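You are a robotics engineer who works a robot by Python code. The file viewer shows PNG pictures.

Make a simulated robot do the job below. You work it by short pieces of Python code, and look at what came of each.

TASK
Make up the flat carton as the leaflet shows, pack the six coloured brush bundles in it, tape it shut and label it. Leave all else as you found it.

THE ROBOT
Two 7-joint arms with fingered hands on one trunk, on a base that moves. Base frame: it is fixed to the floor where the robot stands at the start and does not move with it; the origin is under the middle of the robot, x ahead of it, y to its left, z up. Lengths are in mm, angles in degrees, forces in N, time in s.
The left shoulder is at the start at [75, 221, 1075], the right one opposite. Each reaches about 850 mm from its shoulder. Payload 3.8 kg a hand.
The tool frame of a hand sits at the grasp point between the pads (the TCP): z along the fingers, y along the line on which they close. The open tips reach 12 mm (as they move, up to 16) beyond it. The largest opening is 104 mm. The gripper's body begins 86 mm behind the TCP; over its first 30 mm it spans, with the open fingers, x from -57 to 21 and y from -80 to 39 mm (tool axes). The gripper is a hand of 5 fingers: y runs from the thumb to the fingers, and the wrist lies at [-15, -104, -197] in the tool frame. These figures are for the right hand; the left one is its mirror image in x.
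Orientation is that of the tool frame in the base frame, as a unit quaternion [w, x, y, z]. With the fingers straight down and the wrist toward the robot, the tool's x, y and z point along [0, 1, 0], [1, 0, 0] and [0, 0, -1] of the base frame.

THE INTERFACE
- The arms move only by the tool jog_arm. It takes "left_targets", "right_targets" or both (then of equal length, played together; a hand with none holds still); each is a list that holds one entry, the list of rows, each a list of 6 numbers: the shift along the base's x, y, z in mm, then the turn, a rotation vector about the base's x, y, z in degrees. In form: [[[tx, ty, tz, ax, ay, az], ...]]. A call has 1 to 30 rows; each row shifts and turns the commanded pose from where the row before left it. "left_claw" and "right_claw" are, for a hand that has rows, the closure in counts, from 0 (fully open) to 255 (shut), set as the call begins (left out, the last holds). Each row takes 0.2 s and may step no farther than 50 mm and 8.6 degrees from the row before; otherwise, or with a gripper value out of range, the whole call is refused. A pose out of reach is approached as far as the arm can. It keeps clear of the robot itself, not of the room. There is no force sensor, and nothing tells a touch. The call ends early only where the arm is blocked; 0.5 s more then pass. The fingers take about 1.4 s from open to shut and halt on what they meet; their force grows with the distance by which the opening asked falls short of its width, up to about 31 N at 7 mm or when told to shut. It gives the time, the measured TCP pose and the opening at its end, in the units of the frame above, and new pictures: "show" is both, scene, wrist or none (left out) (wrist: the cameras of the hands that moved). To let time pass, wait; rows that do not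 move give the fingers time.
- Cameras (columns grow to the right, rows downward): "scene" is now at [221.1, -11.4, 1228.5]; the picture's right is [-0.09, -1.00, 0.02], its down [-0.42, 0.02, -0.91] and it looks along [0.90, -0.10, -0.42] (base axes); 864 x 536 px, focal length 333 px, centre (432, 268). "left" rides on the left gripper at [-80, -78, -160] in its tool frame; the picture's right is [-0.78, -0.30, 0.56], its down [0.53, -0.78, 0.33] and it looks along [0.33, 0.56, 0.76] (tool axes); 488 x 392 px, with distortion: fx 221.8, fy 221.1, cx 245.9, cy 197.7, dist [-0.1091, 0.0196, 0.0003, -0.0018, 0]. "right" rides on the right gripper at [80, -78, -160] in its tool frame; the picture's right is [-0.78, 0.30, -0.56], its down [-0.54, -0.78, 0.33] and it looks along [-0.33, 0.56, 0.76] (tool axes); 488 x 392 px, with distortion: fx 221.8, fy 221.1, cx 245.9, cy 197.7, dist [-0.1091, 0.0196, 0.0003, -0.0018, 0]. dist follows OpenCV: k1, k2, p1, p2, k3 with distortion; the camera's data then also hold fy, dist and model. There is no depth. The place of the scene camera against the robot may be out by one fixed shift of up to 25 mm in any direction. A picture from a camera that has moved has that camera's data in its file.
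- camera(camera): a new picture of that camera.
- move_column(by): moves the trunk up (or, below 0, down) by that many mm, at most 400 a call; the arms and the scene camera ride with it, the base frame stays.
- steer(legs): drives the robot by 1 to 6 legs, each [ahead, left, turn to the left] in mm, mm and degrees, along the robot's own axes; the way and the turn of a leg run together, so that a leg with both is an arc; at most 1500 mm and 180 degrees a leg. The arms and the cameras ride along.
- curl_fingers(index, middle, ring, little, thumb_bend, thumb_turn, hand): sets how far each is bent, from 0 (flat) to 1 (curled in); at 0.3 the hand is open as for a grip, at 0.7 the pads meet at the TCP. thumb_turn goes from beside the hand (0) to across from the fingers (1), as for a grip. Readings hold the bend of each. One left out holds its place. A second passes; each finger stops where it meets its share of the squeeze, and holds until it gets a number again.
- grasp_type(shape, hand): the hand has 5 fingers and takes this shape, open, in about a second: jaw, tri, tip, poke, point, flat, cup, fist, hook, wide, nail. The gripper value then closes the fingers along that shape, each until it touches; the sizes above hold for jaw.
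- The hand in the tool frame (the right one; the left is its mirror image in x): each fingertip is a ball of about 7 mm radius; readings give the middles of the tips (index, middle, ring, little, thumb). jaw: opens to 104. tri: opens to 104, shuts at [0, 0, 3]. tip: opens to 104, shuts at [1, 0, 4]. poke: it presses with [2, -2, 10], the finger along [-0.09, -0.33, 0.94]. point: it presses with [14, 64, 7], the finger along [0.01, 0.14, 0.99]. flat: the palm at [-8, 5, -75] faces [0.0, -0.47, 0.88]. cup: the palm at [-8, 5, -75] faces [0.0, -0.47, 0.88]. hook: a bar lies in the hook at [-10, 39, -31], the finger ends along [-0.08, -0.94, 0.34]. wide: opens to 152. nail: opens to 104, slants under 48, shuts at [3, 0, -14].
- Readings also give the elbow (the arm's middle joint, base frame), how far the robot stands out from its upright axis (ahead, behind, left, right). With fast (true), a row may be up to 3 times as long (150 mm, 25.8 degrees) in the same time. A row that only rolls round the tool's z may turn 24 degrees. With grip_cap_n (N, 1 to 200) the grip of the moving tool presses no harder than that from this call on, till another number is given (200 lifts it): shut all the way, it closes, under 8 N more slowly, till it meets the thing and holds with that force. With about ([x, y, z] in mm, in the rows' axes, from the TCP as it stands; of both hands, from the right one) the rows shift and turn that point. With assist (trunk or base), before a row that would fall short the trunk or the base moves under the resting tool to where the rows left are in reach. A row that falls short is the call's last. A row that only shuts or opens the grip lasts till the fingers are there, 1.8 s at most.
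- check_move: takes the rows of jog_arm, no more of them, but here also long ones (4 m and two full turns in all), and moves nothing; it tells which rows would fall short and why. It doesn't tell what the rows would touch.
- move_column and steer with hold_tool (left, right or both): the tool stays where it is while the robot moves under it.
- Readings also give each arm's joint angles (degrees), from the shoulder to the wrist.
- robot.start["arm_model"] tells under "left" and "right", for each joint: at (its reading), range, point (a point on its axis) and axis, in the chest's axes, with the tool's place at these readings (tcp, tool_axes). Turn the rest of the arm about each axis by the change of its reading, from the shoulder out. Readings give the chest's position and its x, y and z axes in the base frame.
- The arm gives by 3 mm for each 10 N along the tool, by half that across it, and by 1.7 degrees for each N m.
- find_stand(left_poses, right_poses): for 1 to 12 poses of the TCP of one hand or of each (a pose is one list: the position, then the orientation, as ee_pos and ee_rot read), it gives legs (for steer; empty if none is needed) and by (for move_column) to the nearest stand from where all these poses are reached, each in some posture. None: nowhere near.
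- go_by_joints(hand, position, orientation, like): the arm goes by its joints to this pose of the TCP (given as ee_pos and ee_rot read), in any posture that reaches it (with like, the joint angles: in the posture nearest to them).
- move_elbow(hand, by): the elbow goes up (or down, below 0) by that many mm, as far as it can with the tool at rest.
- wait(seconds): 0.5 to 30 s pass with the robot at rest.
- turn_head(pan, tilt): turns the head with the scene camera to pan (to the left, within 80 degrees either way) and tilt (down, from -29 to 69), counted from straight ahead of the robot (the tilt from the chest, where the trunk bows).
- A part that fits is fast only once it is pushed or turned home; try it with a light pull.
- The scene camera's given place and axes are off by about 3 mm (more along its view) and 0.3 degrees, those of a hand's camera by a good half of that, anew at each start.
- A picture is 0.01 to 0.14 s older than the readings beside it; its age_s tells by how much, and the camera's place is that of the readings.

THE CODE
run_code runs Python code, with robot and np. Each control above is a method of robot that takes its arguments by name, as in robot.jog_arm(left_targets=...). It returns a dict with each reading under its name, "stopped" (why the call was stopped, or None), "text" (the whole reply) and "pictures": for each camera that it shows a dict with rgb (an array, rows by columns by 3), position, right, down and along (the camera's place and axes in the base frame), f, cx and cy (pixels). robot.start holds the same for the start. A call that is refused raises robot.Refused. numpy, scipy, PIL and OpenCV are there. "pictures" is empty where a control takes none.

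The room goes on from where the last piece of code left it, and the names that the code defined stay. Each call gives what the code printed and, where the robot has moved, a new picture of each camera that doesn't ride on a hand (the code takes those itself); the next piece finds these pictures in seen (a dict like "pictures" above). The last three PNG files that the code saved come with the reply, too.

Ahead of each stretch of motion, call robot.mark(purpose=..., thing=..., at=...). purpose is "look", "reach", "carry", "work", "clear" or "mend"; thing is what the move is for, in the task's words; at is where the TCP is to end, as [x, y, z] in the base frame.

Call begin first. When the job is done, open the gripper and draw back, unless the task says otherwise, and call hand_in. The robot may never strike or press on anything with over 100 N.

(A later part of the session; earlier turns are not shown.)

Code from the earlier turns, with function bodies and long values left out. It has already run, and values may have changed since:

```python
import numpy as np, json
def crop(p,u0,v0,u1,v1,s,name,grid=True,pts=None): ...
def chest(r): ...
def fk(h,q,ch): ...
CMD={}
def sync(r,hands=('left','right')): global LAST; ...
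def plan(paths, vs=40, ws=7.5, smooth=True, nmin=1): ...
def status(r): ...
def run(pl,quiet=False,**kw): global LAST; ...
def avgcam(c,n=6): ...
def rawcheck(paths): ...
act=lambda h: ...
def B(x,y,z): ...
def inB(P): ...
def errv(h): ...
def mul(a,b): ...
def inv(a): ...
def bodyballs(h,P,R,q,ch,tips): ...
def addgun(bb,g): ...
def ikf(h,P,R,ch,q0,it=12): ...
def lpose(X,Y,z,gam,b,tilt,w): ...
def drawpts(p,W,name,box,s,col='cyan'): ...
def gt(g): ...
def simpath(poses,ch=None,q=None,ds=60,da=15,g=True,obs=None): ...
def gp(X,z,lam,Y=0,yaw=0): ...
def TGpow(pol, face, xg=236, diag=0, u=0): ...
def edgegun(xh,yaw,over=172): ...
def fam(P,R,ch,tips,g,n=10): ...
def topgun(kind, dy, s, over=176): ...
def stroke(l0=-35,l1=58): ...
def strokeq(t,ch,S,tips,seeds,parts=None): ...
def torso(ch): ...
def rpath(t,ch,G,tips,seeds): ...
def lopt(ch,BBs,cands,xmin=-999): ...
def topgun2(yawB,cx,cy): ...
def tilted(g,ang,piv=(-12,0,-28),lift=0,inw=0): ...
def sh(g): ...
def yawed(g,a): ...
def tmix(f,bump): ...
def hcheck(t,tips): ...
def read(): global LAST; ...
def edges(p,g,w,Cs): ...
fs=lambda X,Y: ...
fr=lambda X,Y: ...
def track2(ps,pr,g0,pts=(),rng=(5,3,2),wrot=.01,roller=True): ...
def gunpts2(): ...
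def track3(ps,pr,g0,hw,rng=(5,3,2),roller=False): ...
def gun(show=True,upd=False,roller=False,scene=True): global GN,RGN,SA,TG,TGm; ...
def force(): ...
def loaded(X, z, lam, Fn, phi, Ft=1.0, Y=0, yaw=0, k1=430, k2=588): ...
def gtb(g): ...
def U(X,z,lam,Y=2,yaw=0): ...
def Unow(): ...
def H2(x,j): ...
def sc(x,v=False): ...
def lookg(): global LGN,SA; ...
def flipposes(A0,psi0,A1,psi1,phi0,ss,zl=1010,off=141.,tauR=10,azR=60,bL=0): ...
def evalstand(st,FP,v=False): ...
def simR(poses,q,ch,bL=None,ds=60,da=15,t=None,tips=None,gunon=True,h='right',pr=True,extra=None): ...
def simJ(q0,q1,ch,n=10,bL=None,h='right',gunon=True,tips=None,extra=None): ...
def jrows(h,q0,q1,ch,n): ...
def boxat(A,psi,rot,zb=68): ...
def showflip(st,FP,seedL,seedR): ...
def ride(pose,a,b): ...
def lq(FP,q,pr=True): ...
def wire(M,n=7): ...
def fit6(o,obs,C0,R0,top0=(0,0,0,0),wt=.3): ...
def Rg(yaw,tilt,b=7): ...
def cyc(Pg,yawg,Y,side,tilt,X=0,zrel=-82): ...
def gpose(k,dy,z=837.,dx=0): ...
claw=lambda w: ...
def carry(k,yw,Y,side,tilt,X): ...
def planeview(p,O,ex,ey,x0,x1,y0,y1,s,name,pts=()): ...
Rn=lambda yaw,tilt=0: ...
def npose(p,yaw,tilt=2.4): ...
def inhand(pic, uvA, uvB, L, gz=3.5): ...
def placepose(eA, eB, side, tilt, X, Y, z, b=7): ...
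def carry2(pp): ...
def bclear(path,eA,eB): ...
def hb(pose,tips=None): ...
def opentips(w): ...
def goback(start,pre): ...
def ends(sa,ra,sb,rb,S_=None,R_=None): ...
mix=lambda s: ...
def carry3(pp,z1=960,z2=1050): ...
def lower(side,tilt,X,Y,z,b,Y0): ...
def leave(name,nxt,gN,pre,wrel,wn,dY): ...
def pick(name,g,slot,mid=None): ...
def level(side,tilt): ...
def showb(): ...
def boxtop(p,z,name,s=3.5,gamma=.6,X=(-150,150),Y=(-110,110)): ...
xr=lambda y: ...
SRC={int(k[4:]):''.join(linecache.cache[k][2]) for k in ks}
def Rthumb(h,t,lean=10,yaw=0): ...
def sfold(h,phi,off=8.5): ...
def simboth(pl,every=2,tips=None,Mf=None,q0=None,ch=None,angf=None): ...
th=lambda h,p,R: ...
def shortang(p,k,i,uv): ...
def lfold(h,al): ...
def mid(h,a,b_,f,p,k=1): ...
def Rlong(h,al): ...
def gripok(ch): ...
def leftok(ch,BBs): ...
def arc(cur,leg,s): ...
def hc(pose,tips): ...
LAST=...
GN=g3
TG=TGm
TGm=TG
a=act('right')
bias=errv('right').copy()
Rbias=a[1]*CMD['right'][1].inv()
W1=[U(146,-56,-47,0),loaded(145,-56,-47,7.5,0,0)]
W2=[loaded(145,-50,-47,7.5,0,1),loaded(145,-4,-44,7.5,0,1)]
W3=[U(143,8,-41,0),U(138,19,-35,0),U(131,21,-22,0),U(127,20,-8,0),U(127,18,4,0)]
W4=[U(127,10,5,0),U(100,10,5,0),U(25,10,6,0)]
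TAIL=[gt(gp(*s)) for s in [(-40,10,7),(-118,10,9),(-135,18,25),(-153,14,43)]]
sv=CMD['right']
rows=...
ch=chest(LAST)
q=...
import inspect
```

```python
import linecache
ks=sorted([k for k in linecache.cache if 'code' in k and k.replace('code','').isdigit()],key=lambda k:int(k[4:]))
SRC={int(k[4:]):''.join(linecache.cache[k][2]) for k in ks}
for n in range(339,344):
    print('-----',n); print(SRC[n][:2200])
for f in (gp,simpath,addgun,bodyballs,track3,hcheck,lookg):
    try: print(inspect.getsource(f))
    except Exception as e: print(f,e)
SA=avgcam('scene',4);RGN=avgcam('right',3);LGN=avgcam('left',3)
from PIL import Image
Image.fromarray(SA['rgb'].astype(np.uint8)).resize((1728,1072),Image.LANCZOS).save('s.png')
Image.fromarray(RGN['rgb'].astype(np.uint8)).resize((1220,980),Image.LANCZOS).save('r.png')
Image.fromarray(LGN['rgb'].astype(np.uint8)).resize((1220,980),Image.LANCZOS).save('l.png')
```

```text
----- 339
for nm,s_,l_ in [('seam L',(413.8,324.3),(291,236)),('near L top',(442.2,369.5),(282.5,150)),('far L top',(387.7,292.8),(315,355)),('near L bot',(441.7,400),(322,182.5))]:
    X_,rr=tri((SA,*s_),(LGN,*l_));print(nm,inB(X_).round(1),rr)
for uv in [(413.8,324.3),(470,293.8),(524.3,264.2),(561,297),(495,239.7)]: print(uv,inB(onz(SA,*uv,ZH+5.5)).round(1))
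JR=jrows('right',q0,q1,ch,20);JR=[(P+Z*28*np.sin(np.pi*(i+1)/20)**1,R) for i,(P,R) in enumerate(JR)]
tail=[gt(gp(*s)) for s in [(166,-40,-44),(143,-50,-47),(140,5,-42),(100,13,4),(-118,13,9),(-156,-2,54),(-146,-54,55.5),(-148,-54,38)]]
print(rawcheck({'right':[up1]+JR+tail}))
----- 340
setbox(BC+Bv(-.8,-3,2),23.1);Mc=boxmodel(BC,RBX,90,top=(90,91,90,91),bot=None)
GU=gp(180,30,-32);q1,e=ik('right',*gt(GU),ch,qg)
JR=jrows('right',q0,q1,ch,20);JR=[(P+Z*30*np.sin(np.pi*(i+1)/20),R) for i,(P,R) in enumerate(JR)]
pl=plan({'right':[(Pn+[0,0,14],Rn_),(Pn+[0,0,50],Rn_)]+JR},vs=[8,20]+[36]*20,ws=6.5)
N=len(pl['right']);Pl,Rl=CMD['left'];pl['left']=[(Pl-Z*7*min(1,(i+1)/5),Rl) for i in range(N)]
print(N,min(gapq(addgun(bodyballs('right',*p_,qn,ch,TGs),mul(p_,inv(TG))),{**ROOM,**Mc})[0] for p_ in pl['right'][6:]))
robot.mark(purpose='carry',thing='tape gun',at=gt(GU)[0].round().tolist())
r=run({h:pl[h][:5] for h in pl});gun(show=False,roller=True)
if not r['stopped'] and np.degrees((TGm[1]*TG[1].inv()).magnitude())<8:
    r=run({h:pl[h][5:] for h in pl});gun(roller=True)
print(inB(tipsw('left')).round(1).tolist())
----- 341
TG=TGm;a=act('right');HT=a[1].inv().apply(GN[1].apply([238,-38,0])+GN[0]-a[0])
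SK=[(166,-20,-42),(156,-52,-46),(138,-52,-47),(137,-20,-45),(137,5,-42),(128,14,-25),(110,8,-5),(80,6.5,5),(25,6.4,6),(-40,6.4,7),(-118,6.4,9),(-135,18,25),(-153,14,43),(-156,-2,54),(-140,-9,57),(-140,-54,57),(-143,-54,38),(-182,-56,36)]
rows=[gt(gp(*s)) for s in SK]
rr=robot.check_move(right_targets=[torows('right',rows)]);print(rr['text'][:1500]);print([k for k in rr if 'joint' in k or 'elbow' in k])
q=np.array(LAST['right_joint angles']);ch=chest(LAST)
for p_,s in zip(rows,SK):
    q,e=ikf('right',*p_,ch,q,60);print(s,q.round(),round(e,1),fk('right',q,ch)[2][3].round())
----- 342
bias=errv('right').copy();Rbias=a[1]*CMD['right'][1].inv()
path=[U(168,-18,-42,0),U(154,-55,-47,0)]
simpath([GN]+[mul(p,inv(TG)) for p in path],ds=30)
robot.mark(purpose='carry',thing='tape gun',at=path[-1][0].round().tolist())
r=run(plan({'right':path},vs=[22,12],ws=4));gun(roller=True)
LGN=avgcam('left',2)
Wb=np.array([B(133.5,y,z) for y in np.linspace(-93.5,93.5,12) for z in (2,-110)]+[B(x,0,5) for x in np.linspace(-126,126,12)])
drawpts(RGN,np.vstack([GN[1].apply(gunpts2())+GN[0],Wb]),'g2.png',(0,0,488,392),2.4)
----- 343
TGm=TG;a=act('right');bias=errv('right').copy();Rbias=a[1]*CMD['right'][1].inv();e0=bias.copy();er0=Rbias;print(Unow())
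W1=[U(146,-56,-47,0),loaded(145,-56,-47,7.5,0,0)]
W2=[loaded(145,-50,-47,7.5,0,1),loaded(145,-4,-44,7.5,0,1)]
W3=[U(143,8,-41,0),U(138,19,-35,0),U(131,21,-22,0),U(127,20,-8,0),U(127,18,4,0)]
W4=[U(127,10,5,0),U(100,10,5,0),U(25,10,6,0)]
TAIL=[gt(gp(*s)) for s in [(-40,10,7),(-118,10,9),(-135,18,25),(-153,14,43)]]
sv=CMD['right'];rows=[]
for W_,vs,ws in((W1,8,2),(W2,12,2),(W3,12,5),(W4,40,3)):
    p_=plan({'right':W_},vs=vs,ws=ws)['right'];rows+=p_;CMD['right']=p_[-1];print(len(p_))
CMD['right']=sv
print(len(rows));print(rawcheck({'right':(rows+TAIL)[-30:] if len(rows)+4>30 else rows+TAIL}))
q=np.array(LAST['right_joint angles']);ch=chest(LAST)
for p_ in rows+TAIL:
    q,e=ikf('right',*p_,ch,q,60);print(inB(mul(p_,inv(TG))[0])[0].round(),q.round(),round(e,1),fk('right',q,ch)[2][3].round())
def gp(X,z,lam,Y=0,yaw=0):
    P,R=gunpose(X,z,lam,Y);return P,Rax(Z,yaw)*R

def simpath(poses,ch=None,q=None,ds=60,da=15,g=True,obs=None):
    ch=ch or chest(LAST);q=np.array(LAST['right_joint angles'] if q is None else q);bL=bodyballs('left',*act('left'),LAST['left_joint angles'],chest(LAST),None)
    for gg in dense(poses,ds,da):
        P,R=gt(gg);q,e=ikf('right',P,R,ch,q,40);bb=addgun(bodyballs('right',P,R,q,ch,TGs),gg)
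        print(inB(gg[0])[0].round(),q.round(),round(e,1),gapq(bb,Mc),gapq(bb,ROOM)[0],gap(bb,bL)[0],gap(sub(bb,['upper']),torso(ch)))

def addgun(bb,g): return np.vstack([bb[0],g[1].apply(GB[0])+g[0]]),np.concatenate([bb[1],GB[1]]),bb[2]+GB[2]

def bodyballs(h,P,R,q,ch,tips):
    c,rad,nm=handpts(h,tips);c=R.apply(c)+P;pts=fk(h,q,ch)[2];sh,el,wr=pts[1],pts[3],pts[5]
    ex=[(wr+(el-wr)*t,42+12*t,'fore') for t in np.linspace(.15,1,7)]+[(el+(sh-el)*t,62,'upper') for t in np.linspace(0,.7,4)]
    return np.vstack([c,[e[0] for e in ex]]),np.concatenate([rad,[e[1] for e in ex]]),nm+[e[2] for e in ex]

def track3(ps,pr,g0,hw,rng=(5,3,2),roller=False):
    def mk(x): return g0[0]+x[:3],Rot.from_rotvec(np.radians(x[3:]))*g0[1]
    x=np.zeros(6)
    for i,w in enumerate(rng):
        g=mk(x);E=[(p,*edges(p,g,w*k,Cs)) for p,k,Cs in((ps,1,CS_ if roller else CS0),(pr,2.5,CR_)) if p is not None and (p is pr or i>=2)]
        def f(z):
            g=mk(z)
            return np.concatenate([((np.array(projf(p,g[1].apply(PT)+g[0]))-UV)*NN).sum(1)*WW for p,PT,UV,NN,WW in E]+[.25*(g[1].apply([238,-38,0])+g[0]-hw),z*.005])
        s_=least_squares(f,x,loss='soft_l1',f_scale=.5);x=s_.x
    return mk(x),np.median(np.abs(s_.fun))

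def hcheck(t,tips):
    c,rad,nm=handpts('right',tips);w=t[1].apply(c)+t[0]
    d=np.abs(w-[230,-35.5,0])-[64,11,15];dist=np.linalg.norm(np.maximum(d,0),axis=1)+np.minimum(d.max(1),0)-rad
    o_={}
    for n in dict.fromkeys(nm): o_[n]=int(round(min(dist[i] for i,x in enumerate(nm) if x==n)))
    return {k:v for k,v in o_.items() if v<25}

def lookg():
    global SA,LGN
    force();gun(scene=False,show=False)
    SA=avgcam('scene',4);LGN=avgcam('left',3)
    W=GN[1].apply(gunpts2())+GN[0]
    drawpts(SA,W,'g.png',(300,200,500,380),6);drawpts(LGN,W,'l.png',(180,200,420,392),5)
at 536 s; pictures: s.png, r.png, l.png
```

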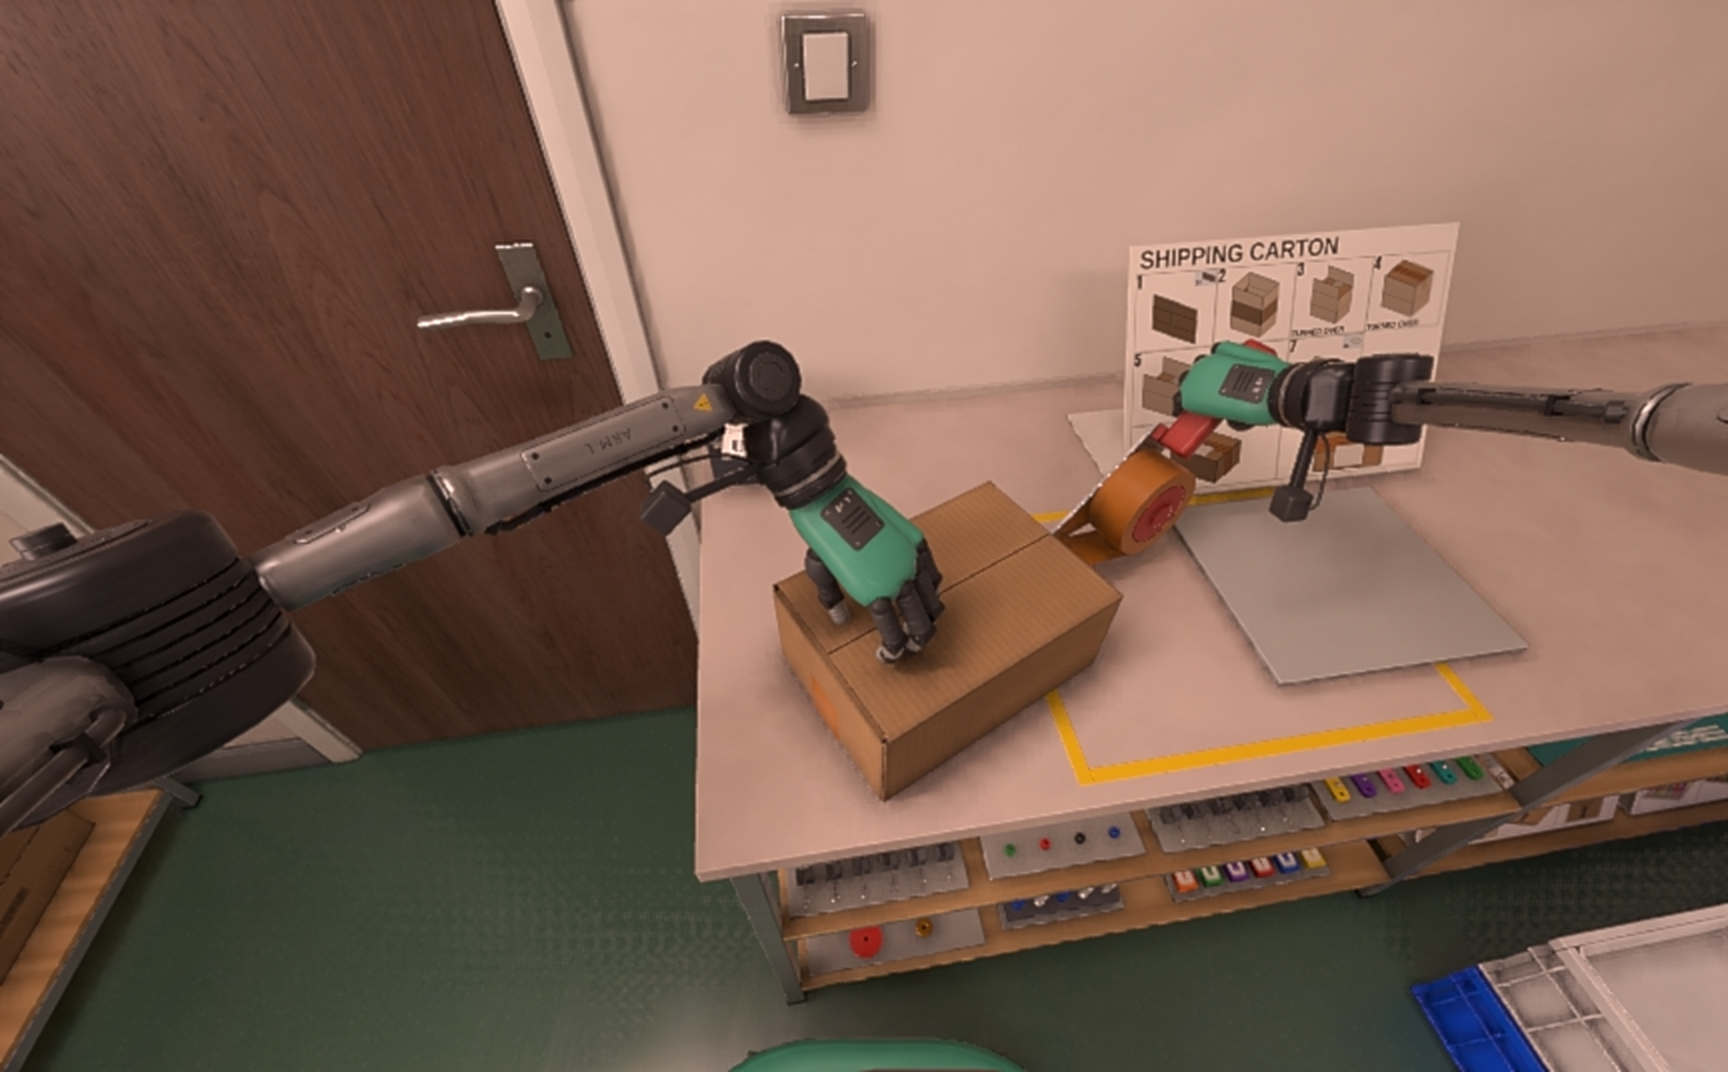

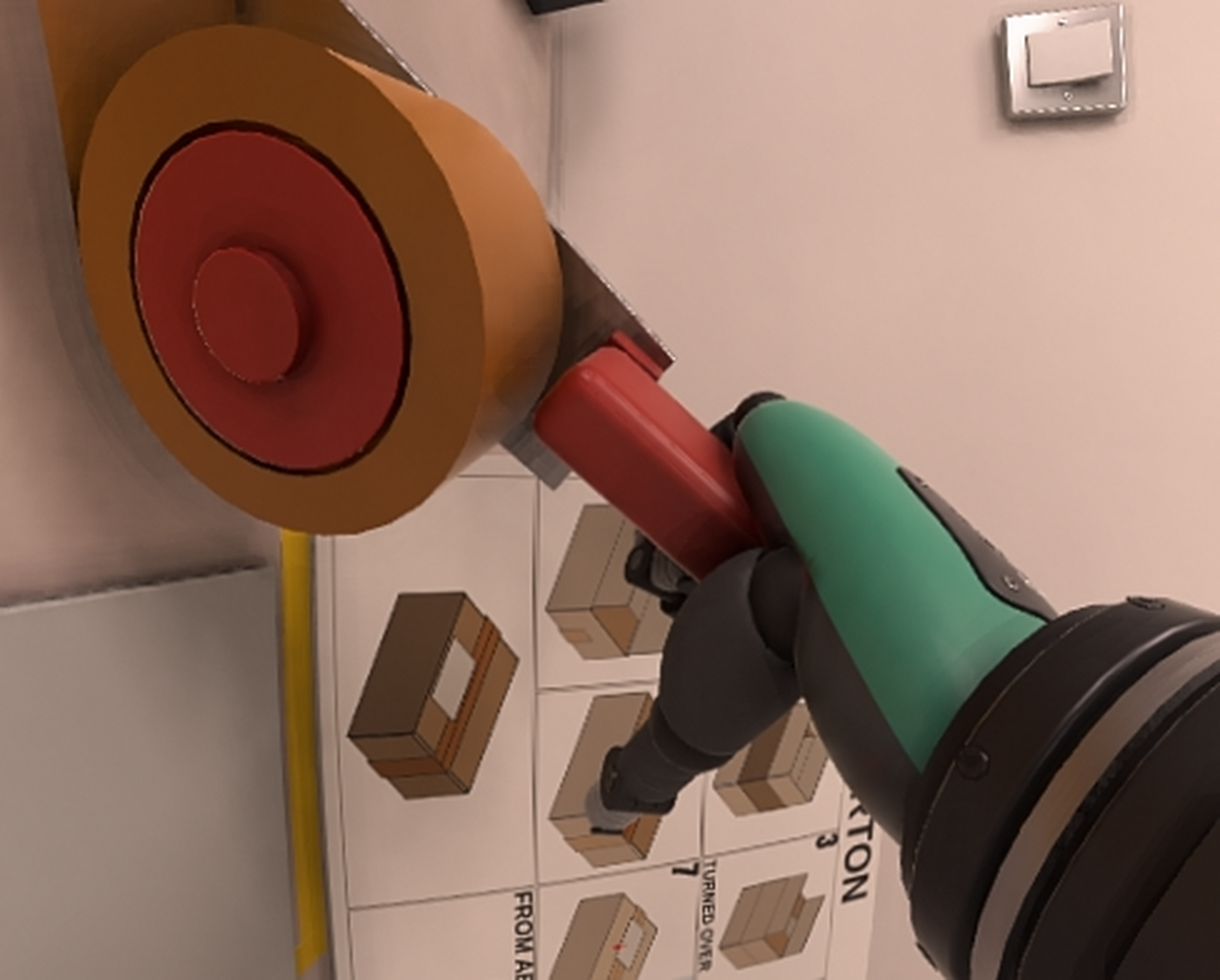

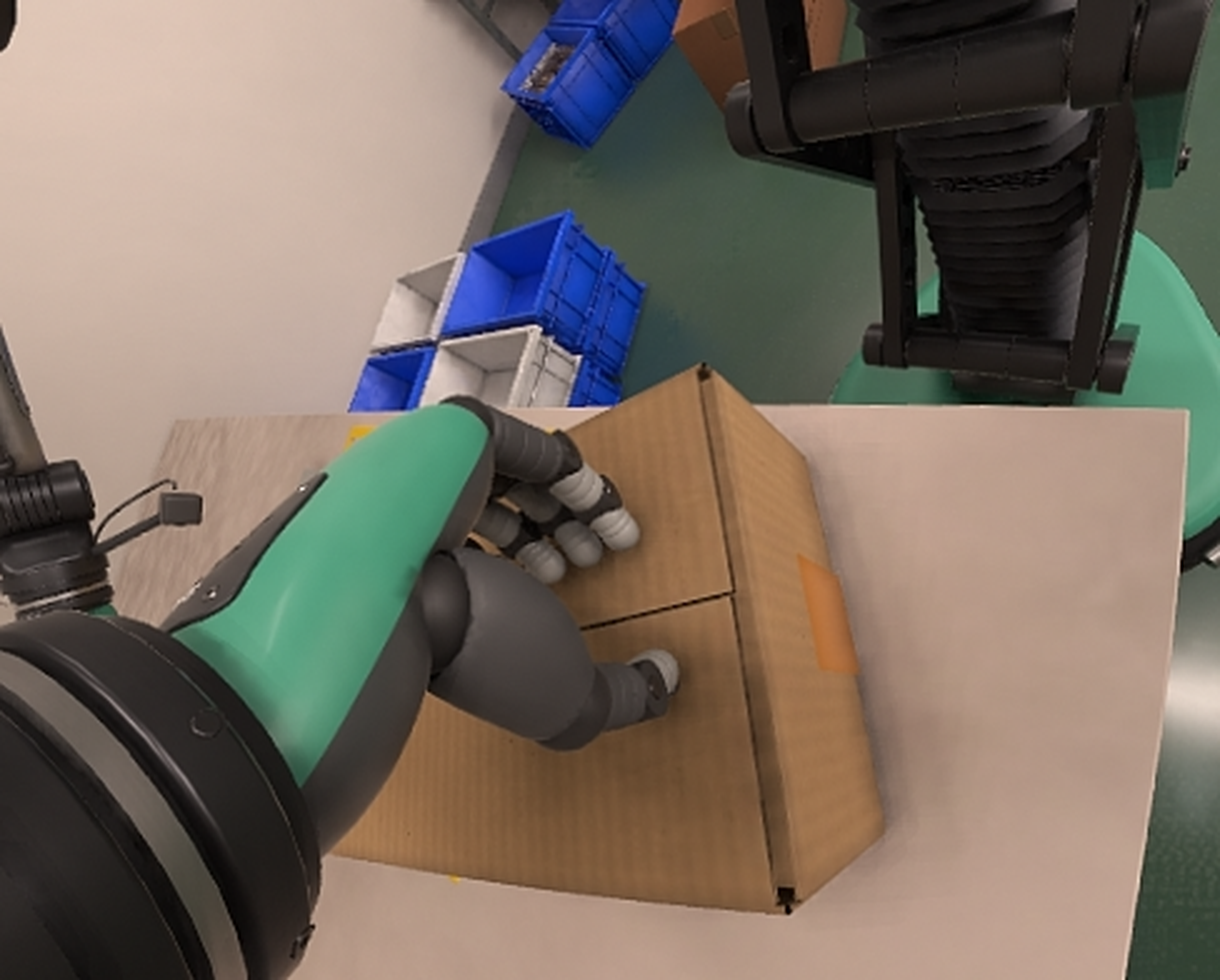

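```python
robot.mark(purpose='work',thing='tape tail on the end wall',at=W1[-1][0].round().tolist())
r=run(plan({'right':W1},vs=[8,5],ws=1.5))
force();gun(scene=False,show=False)
SA=avgcam('scene',5)
W=np.vstack([GN[1].apply(gunpts2())+GN[0],np.array([B(x,y,4) for x in np.linspace(-129,129,23) for y in(-94,0,94)])])
drawpts(SA,W,'g.png',(370,150,700,410),4)
```

```text
t 537.6 stopped: None
  left [720.7 -23.6 947.2] err [2.5 1.8 6.7] [-0.1 -0.4 -0. ] w 40.9 bend [0.56, 0.53, 0.53, 0.53, 0.55, 1.0] q [ 63  27 -74  79 -79  79  94] elb [ 382. -133. 1173.]
  right [1131.   188.9  951.7] err [4.5 0.9 1.5] [ 0.2 -0.8 -0.3] w 66.1 bend [0.98, 0.99, 0.98, 0.96, 0.27, 1.0] q [  87   37 -132   46   28   19   34] elb [1078. -255. 1258.]
 give: lin(B) [ 3.7  0.  -0.3] rot(B) [-0.3 -0.5 -0.1] -> Nm [-0.2 -0.3 -0. ]
gun med 0.12 TG [218.3 -95.7 -29.4] drot vs TG [ 0.2 -0.6 -2.7]
 roller in B [144.   -0.1 -57.7] cmd [134.9  -0.2 -44.1] lean -47.2 axis dX 0.3 dZ 0.8 deg bend [0.98, 0.99, 0.98, 0.96, 0.27, 1.0]
at 538 s; pictures: scene, g.png
```

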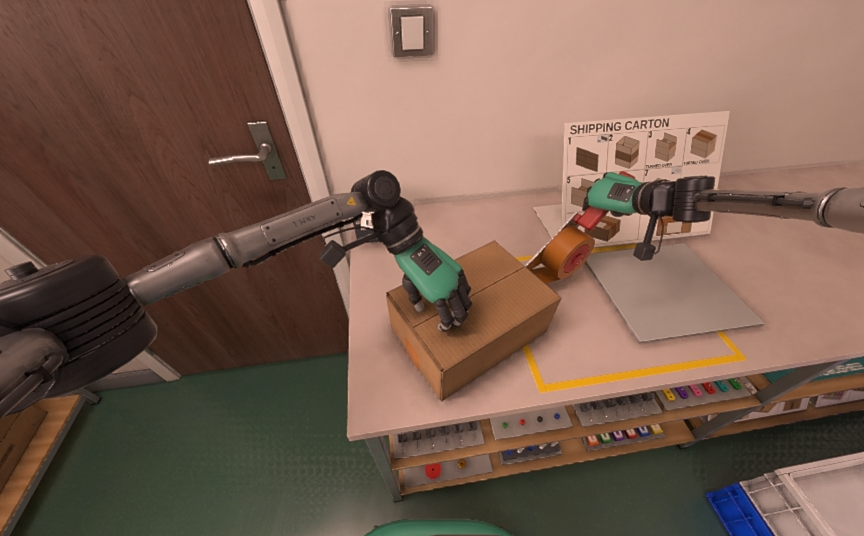

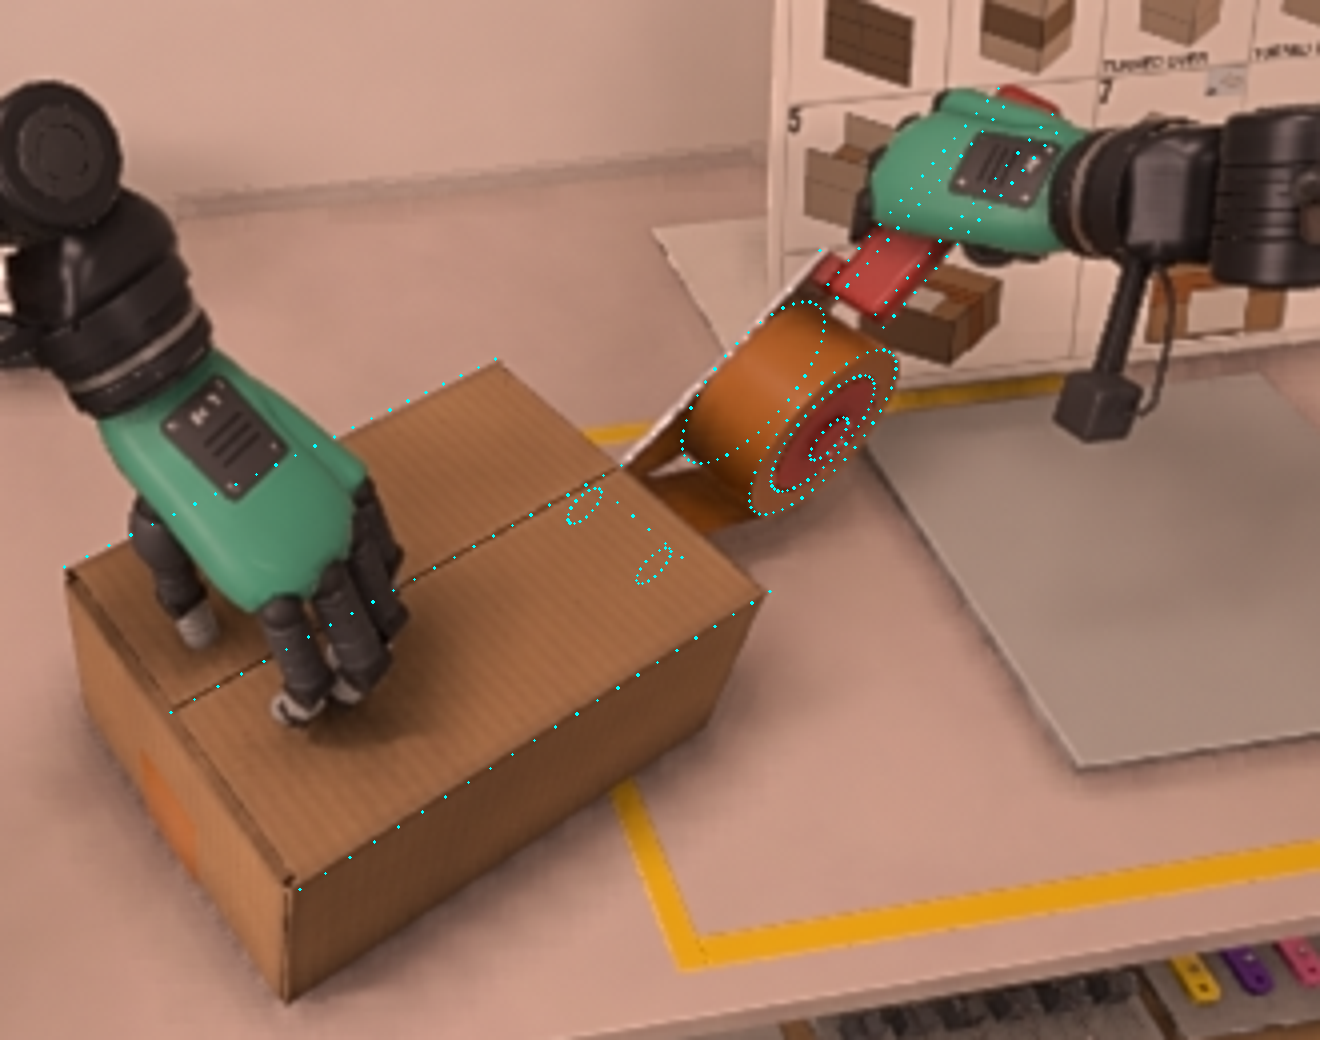

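```python
W2=[loaded(144,-52,-47,8,0,1),loaded(144,-4,-44,8,0,1)]
robot.mark(purpose='work',thing='tape tail on the end wall',at=W2[-1][0].round().tolist())
r=run(plan({'right':W2},vs=[5,7],ws=1.5))
force();gun(scene=False,show=False)
SA=avgcam('scene',5)
W=np.vstack([GN[1].apply(gunpts2())+GN[0],np.array([B(x,y,4) for x in np.linspace(-129,129,23) for y in(-94,0,94)])])
drawpts(SA,W,'g.png',(370,150,700,410),4)
```

```text
t 539.9 stopped: None
  left [720.7 -23.7 947.1] err [2.5 1.7 6.6] [-0.2 -0.2 -0.1] w 40.9 bend [0.56, 0.53, 0.53, 0.53, 0.54, 1.0] q [ 63  27 -74  79 -79  79  93] elb [ 384. -131. 1174.]
  right [1125.8  186.6 1013.9] err [5.1 1.  0.1] [ 0.7 -1.4 -0.2] w 65.3 bend [0.98, 0.99, 0.98, 0.96, 0.3, 1.0] q [  98   43 -134   59   16   13   44] elb [1099. -275. 1306.]
 give: lin(B) [ 4.3 -0.  -1.6] rot(B) [-0.1 -1.2  0.1] -> Nm [-0.  -0.7  0.1]
gun med 0.13 TG [216.1 -95.7 -29.3] drot vs TG [ 0.1 -0.8 -2.9]
 roller in B [143.8  -1.3  -4.1] cmd [130.5  -0.2  13. ] lean -44.6 axis dX 0.6 dZ 0.7 deg bend [0.98, 0.99, 0.98, 0.96, 0.3, 1.0]
at 540 s; pictures: scene, g.png
```

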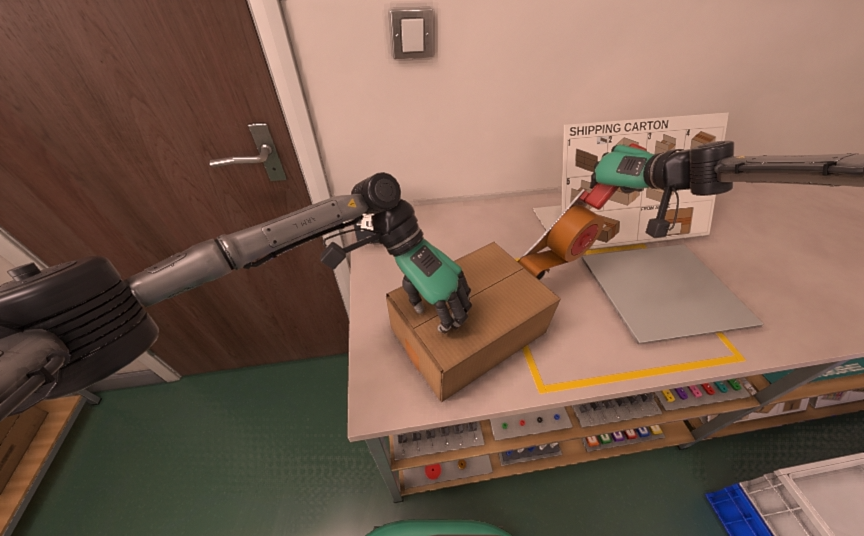

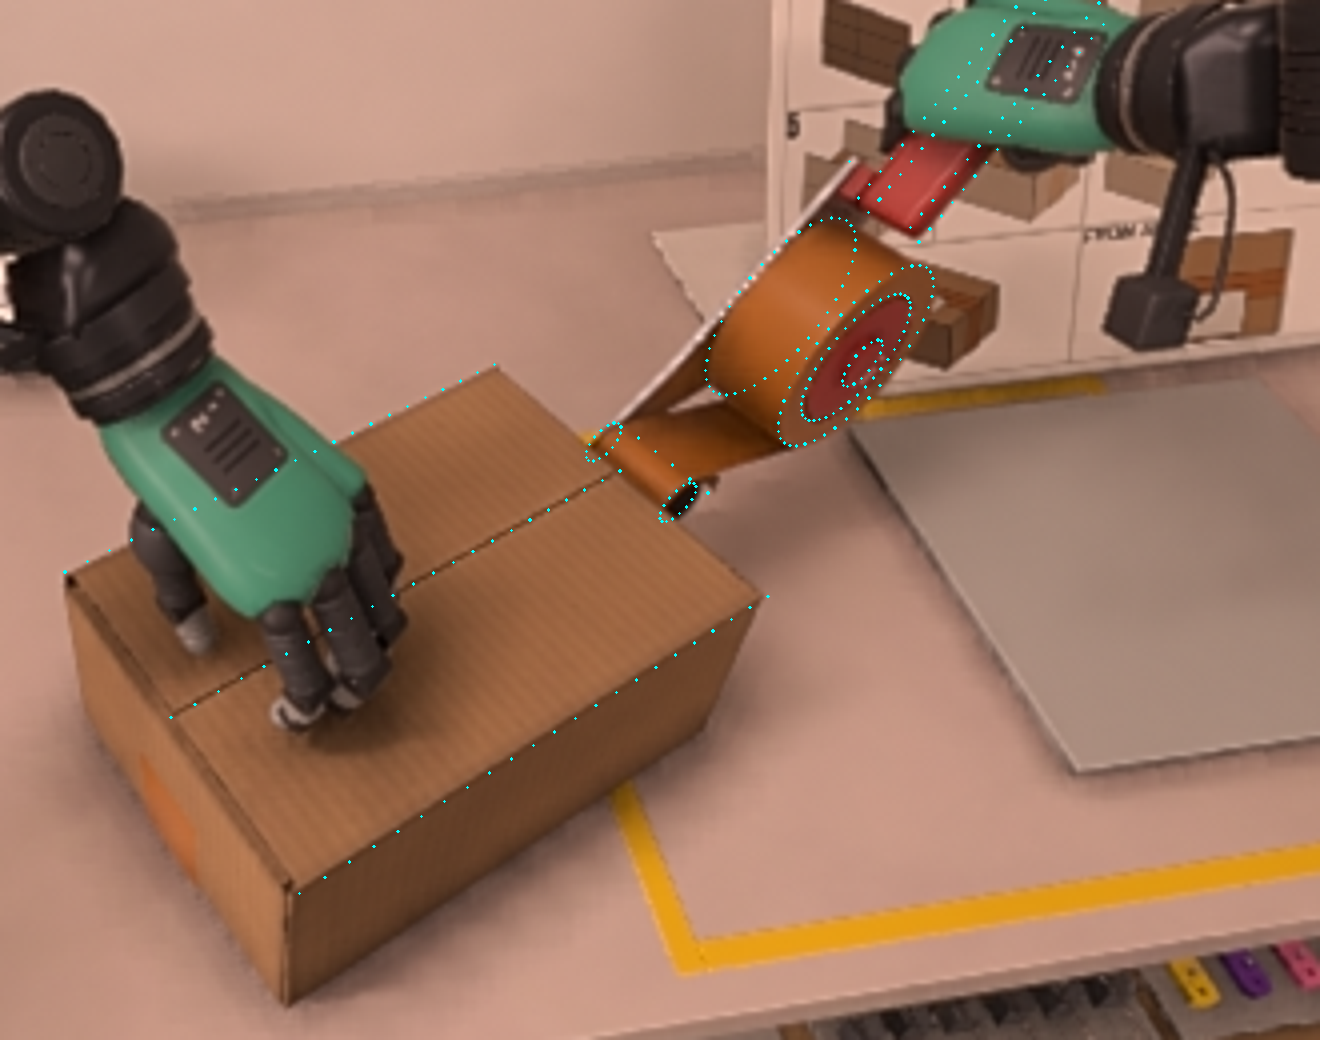

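```python
W3=[U(143,8,-41,0),U(138,19,-35,0),U(131,21,-22,0),U(127,20,-8,0),U(126,18.5,4,0)]
robot.mark(purpose='work',thing='tape on the top seam',at=W3[-1][0].round().tolist())
r=run(plan({'right':W3},vs=[12,16,24,24,24],ws=4))
force();gun(scene=True,roller=True,show=False)
W=np.vstack([GN[1].apply(gunpts2())+GN[0],np.array([B(x,y,4) for x in np.linspace(-129,129,23) for y in(-94,0,94)])])
drawpts(SA,W,'g.png',(370,50,700,410),3)
crop(SA,470,215,580,305,10,'c.png')
```

```text
t 543.4 stopped: None
  left [720.4 -23.8 947.2] err [2.2 1.6 6.7] [-0.2 -0.4 -0. ] w 40.9 bend [0.56, 0.53, 0.53, 0.53, 0.54, 1.0] q [ 63  27 -74  79 -79  79  93] elb [ 384. -133. 1175.]
  right [ 980.5  124.  1173.1] err [-1.  -2.2  1. ] [-0.3  0.4 -0.2] w 66.4 bend [0.99, 1.0, 0.98, 0.96, 0.34, 1.0] q [ 108   50 -122  112    2  -54    7] elb [1124. -308. 1341.]
 give: lin(B) [-2.5 -0.6 -0.7] rot(B) [-0.3  0.9  0.1] -> Nm [-0.2  0.5  0. ]
gun med 0.25 TG [219.7 -96.1 -31.8] drot vs TG [ 1.3 -0.5 -0.9]
 roller in B [124.  -2.  16.] cmd [124.   -0.1  17.3] lean 4.0 axis dX -1.3 dZ 0.7 deg bend [0.99, 1.0, 0.98, 0.96, 0.34, 1.0]
at 543 s; pictures: scene, g.png, c.png
```

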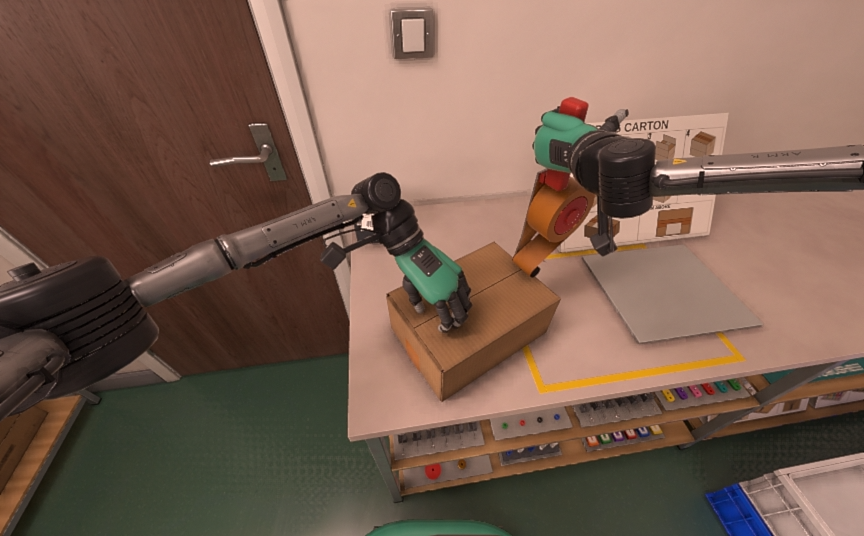

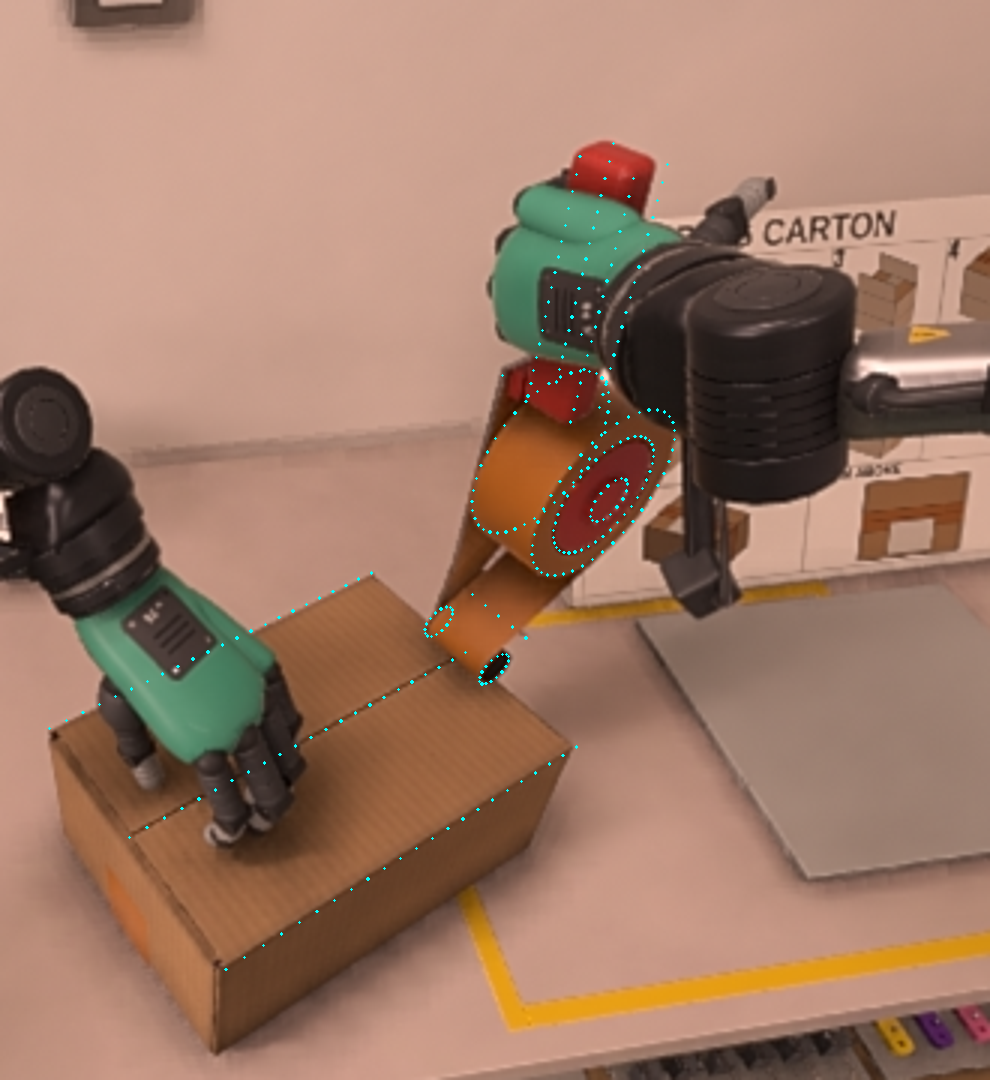

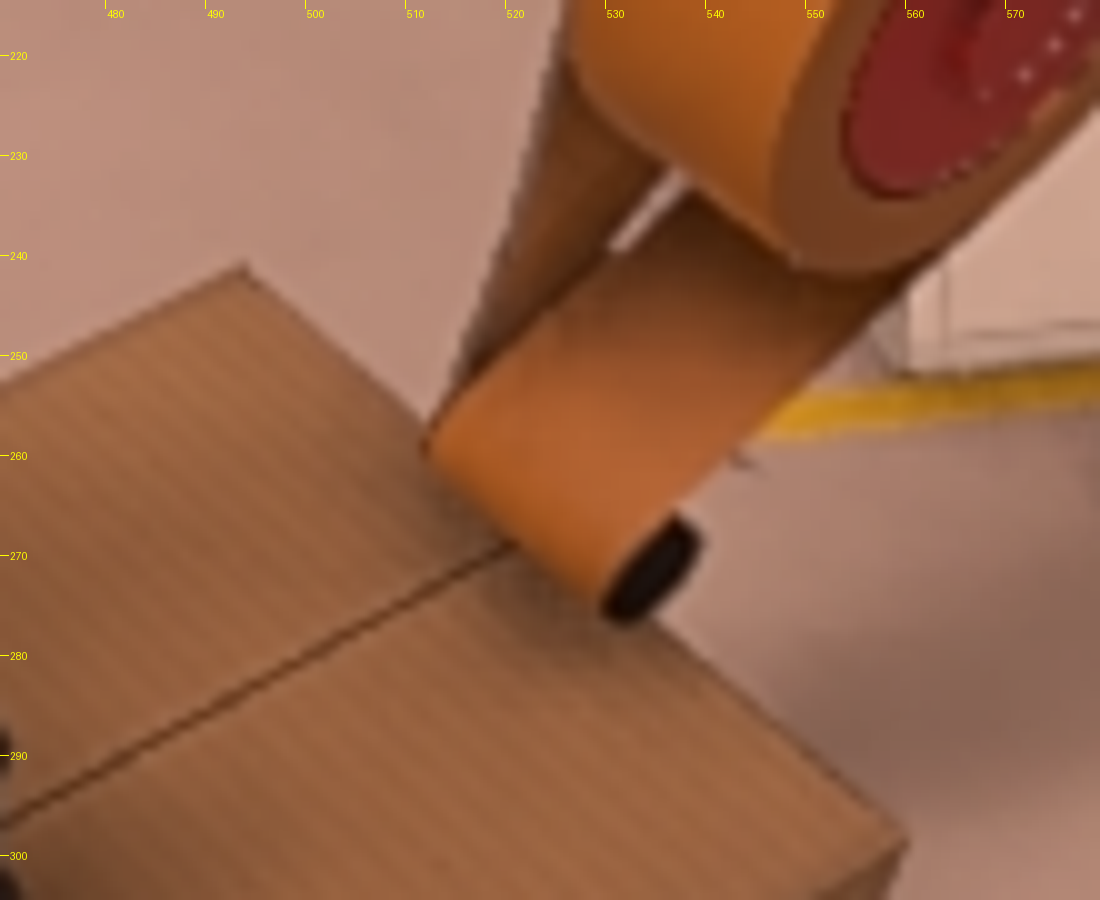

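```python
TG=TGm;a=act('right');HT=a[1].inv().apply(GN[1].apply([238,-38,0])+GN[0]-a[0]);bias=errv('right').copy();Rbias=a[1]*CMD['right'][1].inv();e0=bias.copy();er0=Rbias;print(Unow())
path=[U(125.5,15,5,-.5),U(125.5,8,5,0)]
robot.mark(purpose='work',thing='tape on the top seam',at=path[-1][0].round().tolist())
r=run(plan({'right':path},vs=[3,3],ws=1.5,smooth=False))
force();gun(scene=True,roller=True,show=False)
crop(SA,470,215,580,305,10,'c.png')
```

```text
(array([124.,  -2.,  16.]), np.float64(4.0), array([-1.3,  0.7]))
t 544.3 stopped: None
  left [720.3 -24.  947.1] err [2.1 1.4 6.6] [-0.2 -0.4 -0. ] w 40.8 bend [0.56, 0.53, 0.53, 0.53, 0.54, 1.0] q [ 63  27 -74  79 -79  79  93] elb [ 384. -133. 1175.]
  right [ 977.8  124.6 1170.4] err [-0.5 -1.4  4.6] [-0.2  0.5 -0.2] w 66.4 bend [0.99, 1.0, 0.98, 0.96, 0.34, 1.0] q [ 107   50 -122  112   -1  -54    8] elb [1122. -312. 1337.]
 give: lin(B) [0.8 0.5 3.6] rot(B) [ 0.1  0.1 -0.1] -> Nm [ 0.  0. -0.]
gun med 0.33 TG [ 217.1 -100.2  -31.7] drot vs TG [-0.2  0.3 -1.9]
 roller in B [129.1   1.9  11.2] cmd [129.4   1.7   6.3] lean 6.8 axis dX 0.2 dZ -0.4 deg bend [0.99, 1.0, 0.98, 0.96, 0.34, 1.0]
at 544 s; pictures: scene, c.png
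```

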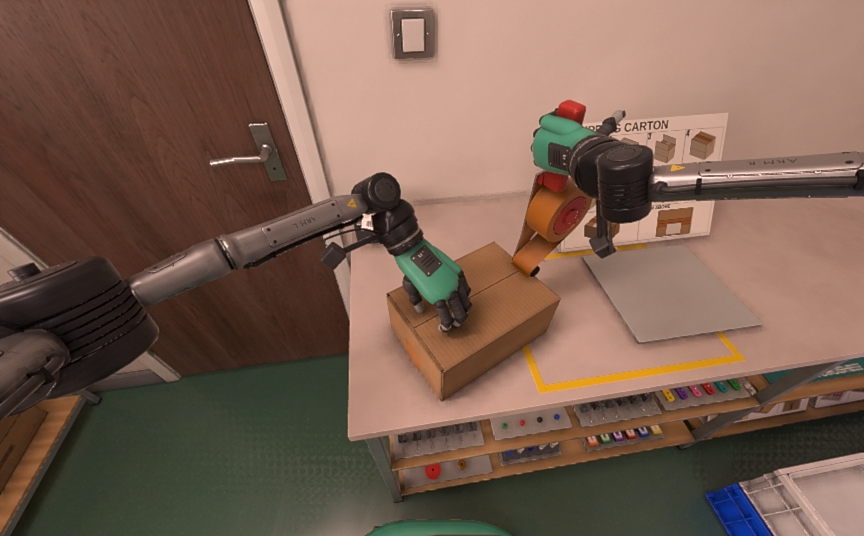

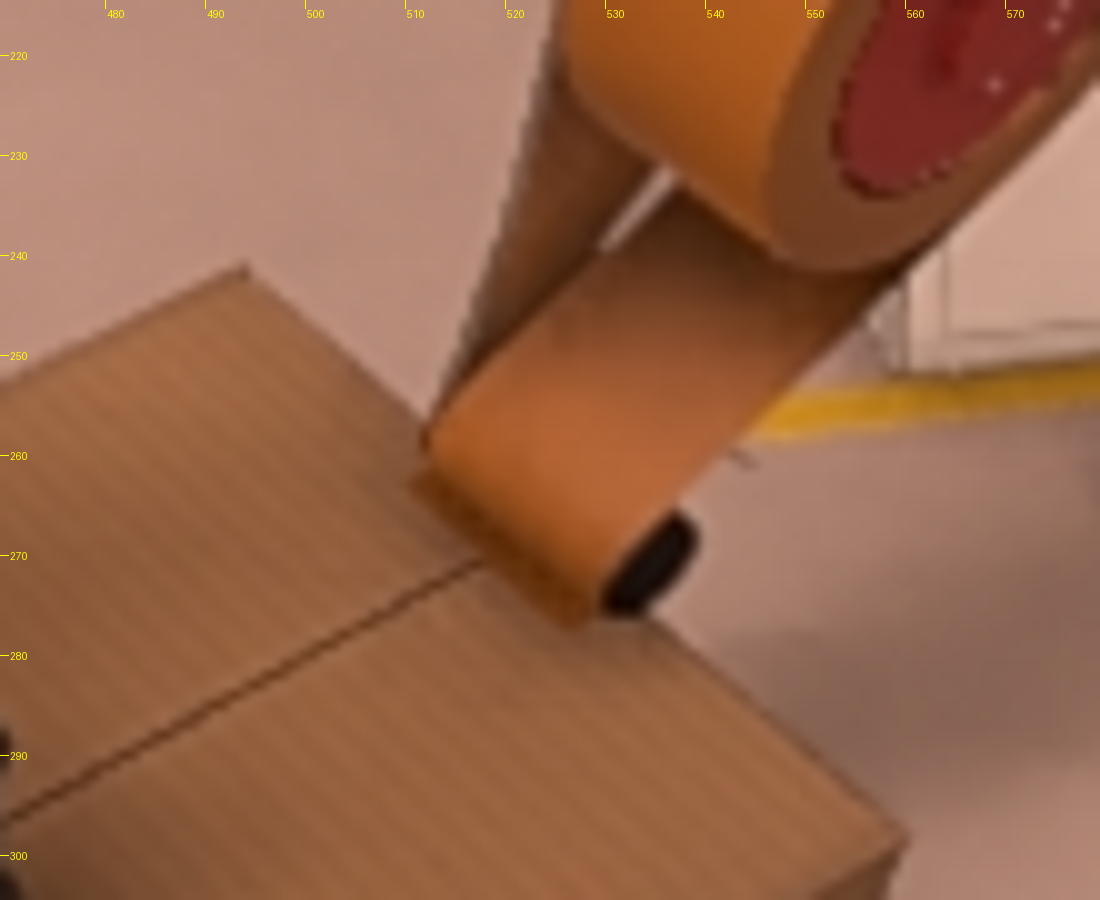

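```python
path=[U(100,7.6,5,0),U(25,7.4,6,0)]
simpath([gp(125,15,5),gp(25,15,6)],ds=34)
robot.mark(purpose='work',thing='tape on the top seam',at=path[-1][0].round().tolist())
r=run(plan({'right':path},vs=[9,12],ws=2,smooth=False))
force();gun(scene=True,roller=True,show=False)
crop(SA,440,215,580,325,8,'c.png')
```

```text
[125.   0.  15.] [ 107.   51. -122.  113.   -0.  -54.    8.] 0.0 (-2, 'roller', 't0') 172 151 (270, 'fore', 'torso')
[92.  0. 15.] [ 107.   48. -121.  116.    1.  -60.    8.] 0.0 (-2, 'roller', 't0') 198 118 (254, 'fore', 'torso')
[58.  0. 15.] [ 106.   44. -120.  119.    2.  -66.    8.] 0.0 (-2, 'roller', 't0') 224 85 (238, 'fore', 'torso')
[25.  0. 15.] [ 106.   40. -119.  121.    3.  -73.    8.] 0.0 (-2, 'roller', 't0') 251 52 (219, 'fore', 'torso')
t 546.7 stopped: None
  left [720.2 -24.  947.1] err [2.  1.4 6.6] [ 0.  -0.5  0.1] w 40.9 bend [0.56, 0.53, 0.53, 0.53, 0.55, 1.0] q [ 63  27 -74  79 -79  79  94] elb [ 382. -130. 1174.]
  right [ 880.9   85.4 1171.2] err [-1.3  0.4  4.7] [-0.2  0.6  0. ] w 66.3 bend [0.99, 1.0, 0.98, 0.96, 0.34, 1.0] q [ 105   40 -118  121    3  -72    8] elb [1090. -266. 1339.]
 give: lin(B) [0.7 2.5 3.7] rot(B) [0.1 0.1 0.2] -> Nm [0.1 0.1 0.1]
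gun med 0.35 TG [ 218.1 -100.   -30.7] drot vs TG [-0.5 -0.4 -1.5]
 roller in B [27.4  1.3 10.7] cmd [28.9  1.7  5.7] lean 7.4 axis dX 0.6 dZ 0.4 deg bend [0.99, 1.0, 0.98, 0.96, 0.34, 1.0]
at 547 s; pictures: scene, c.png
```

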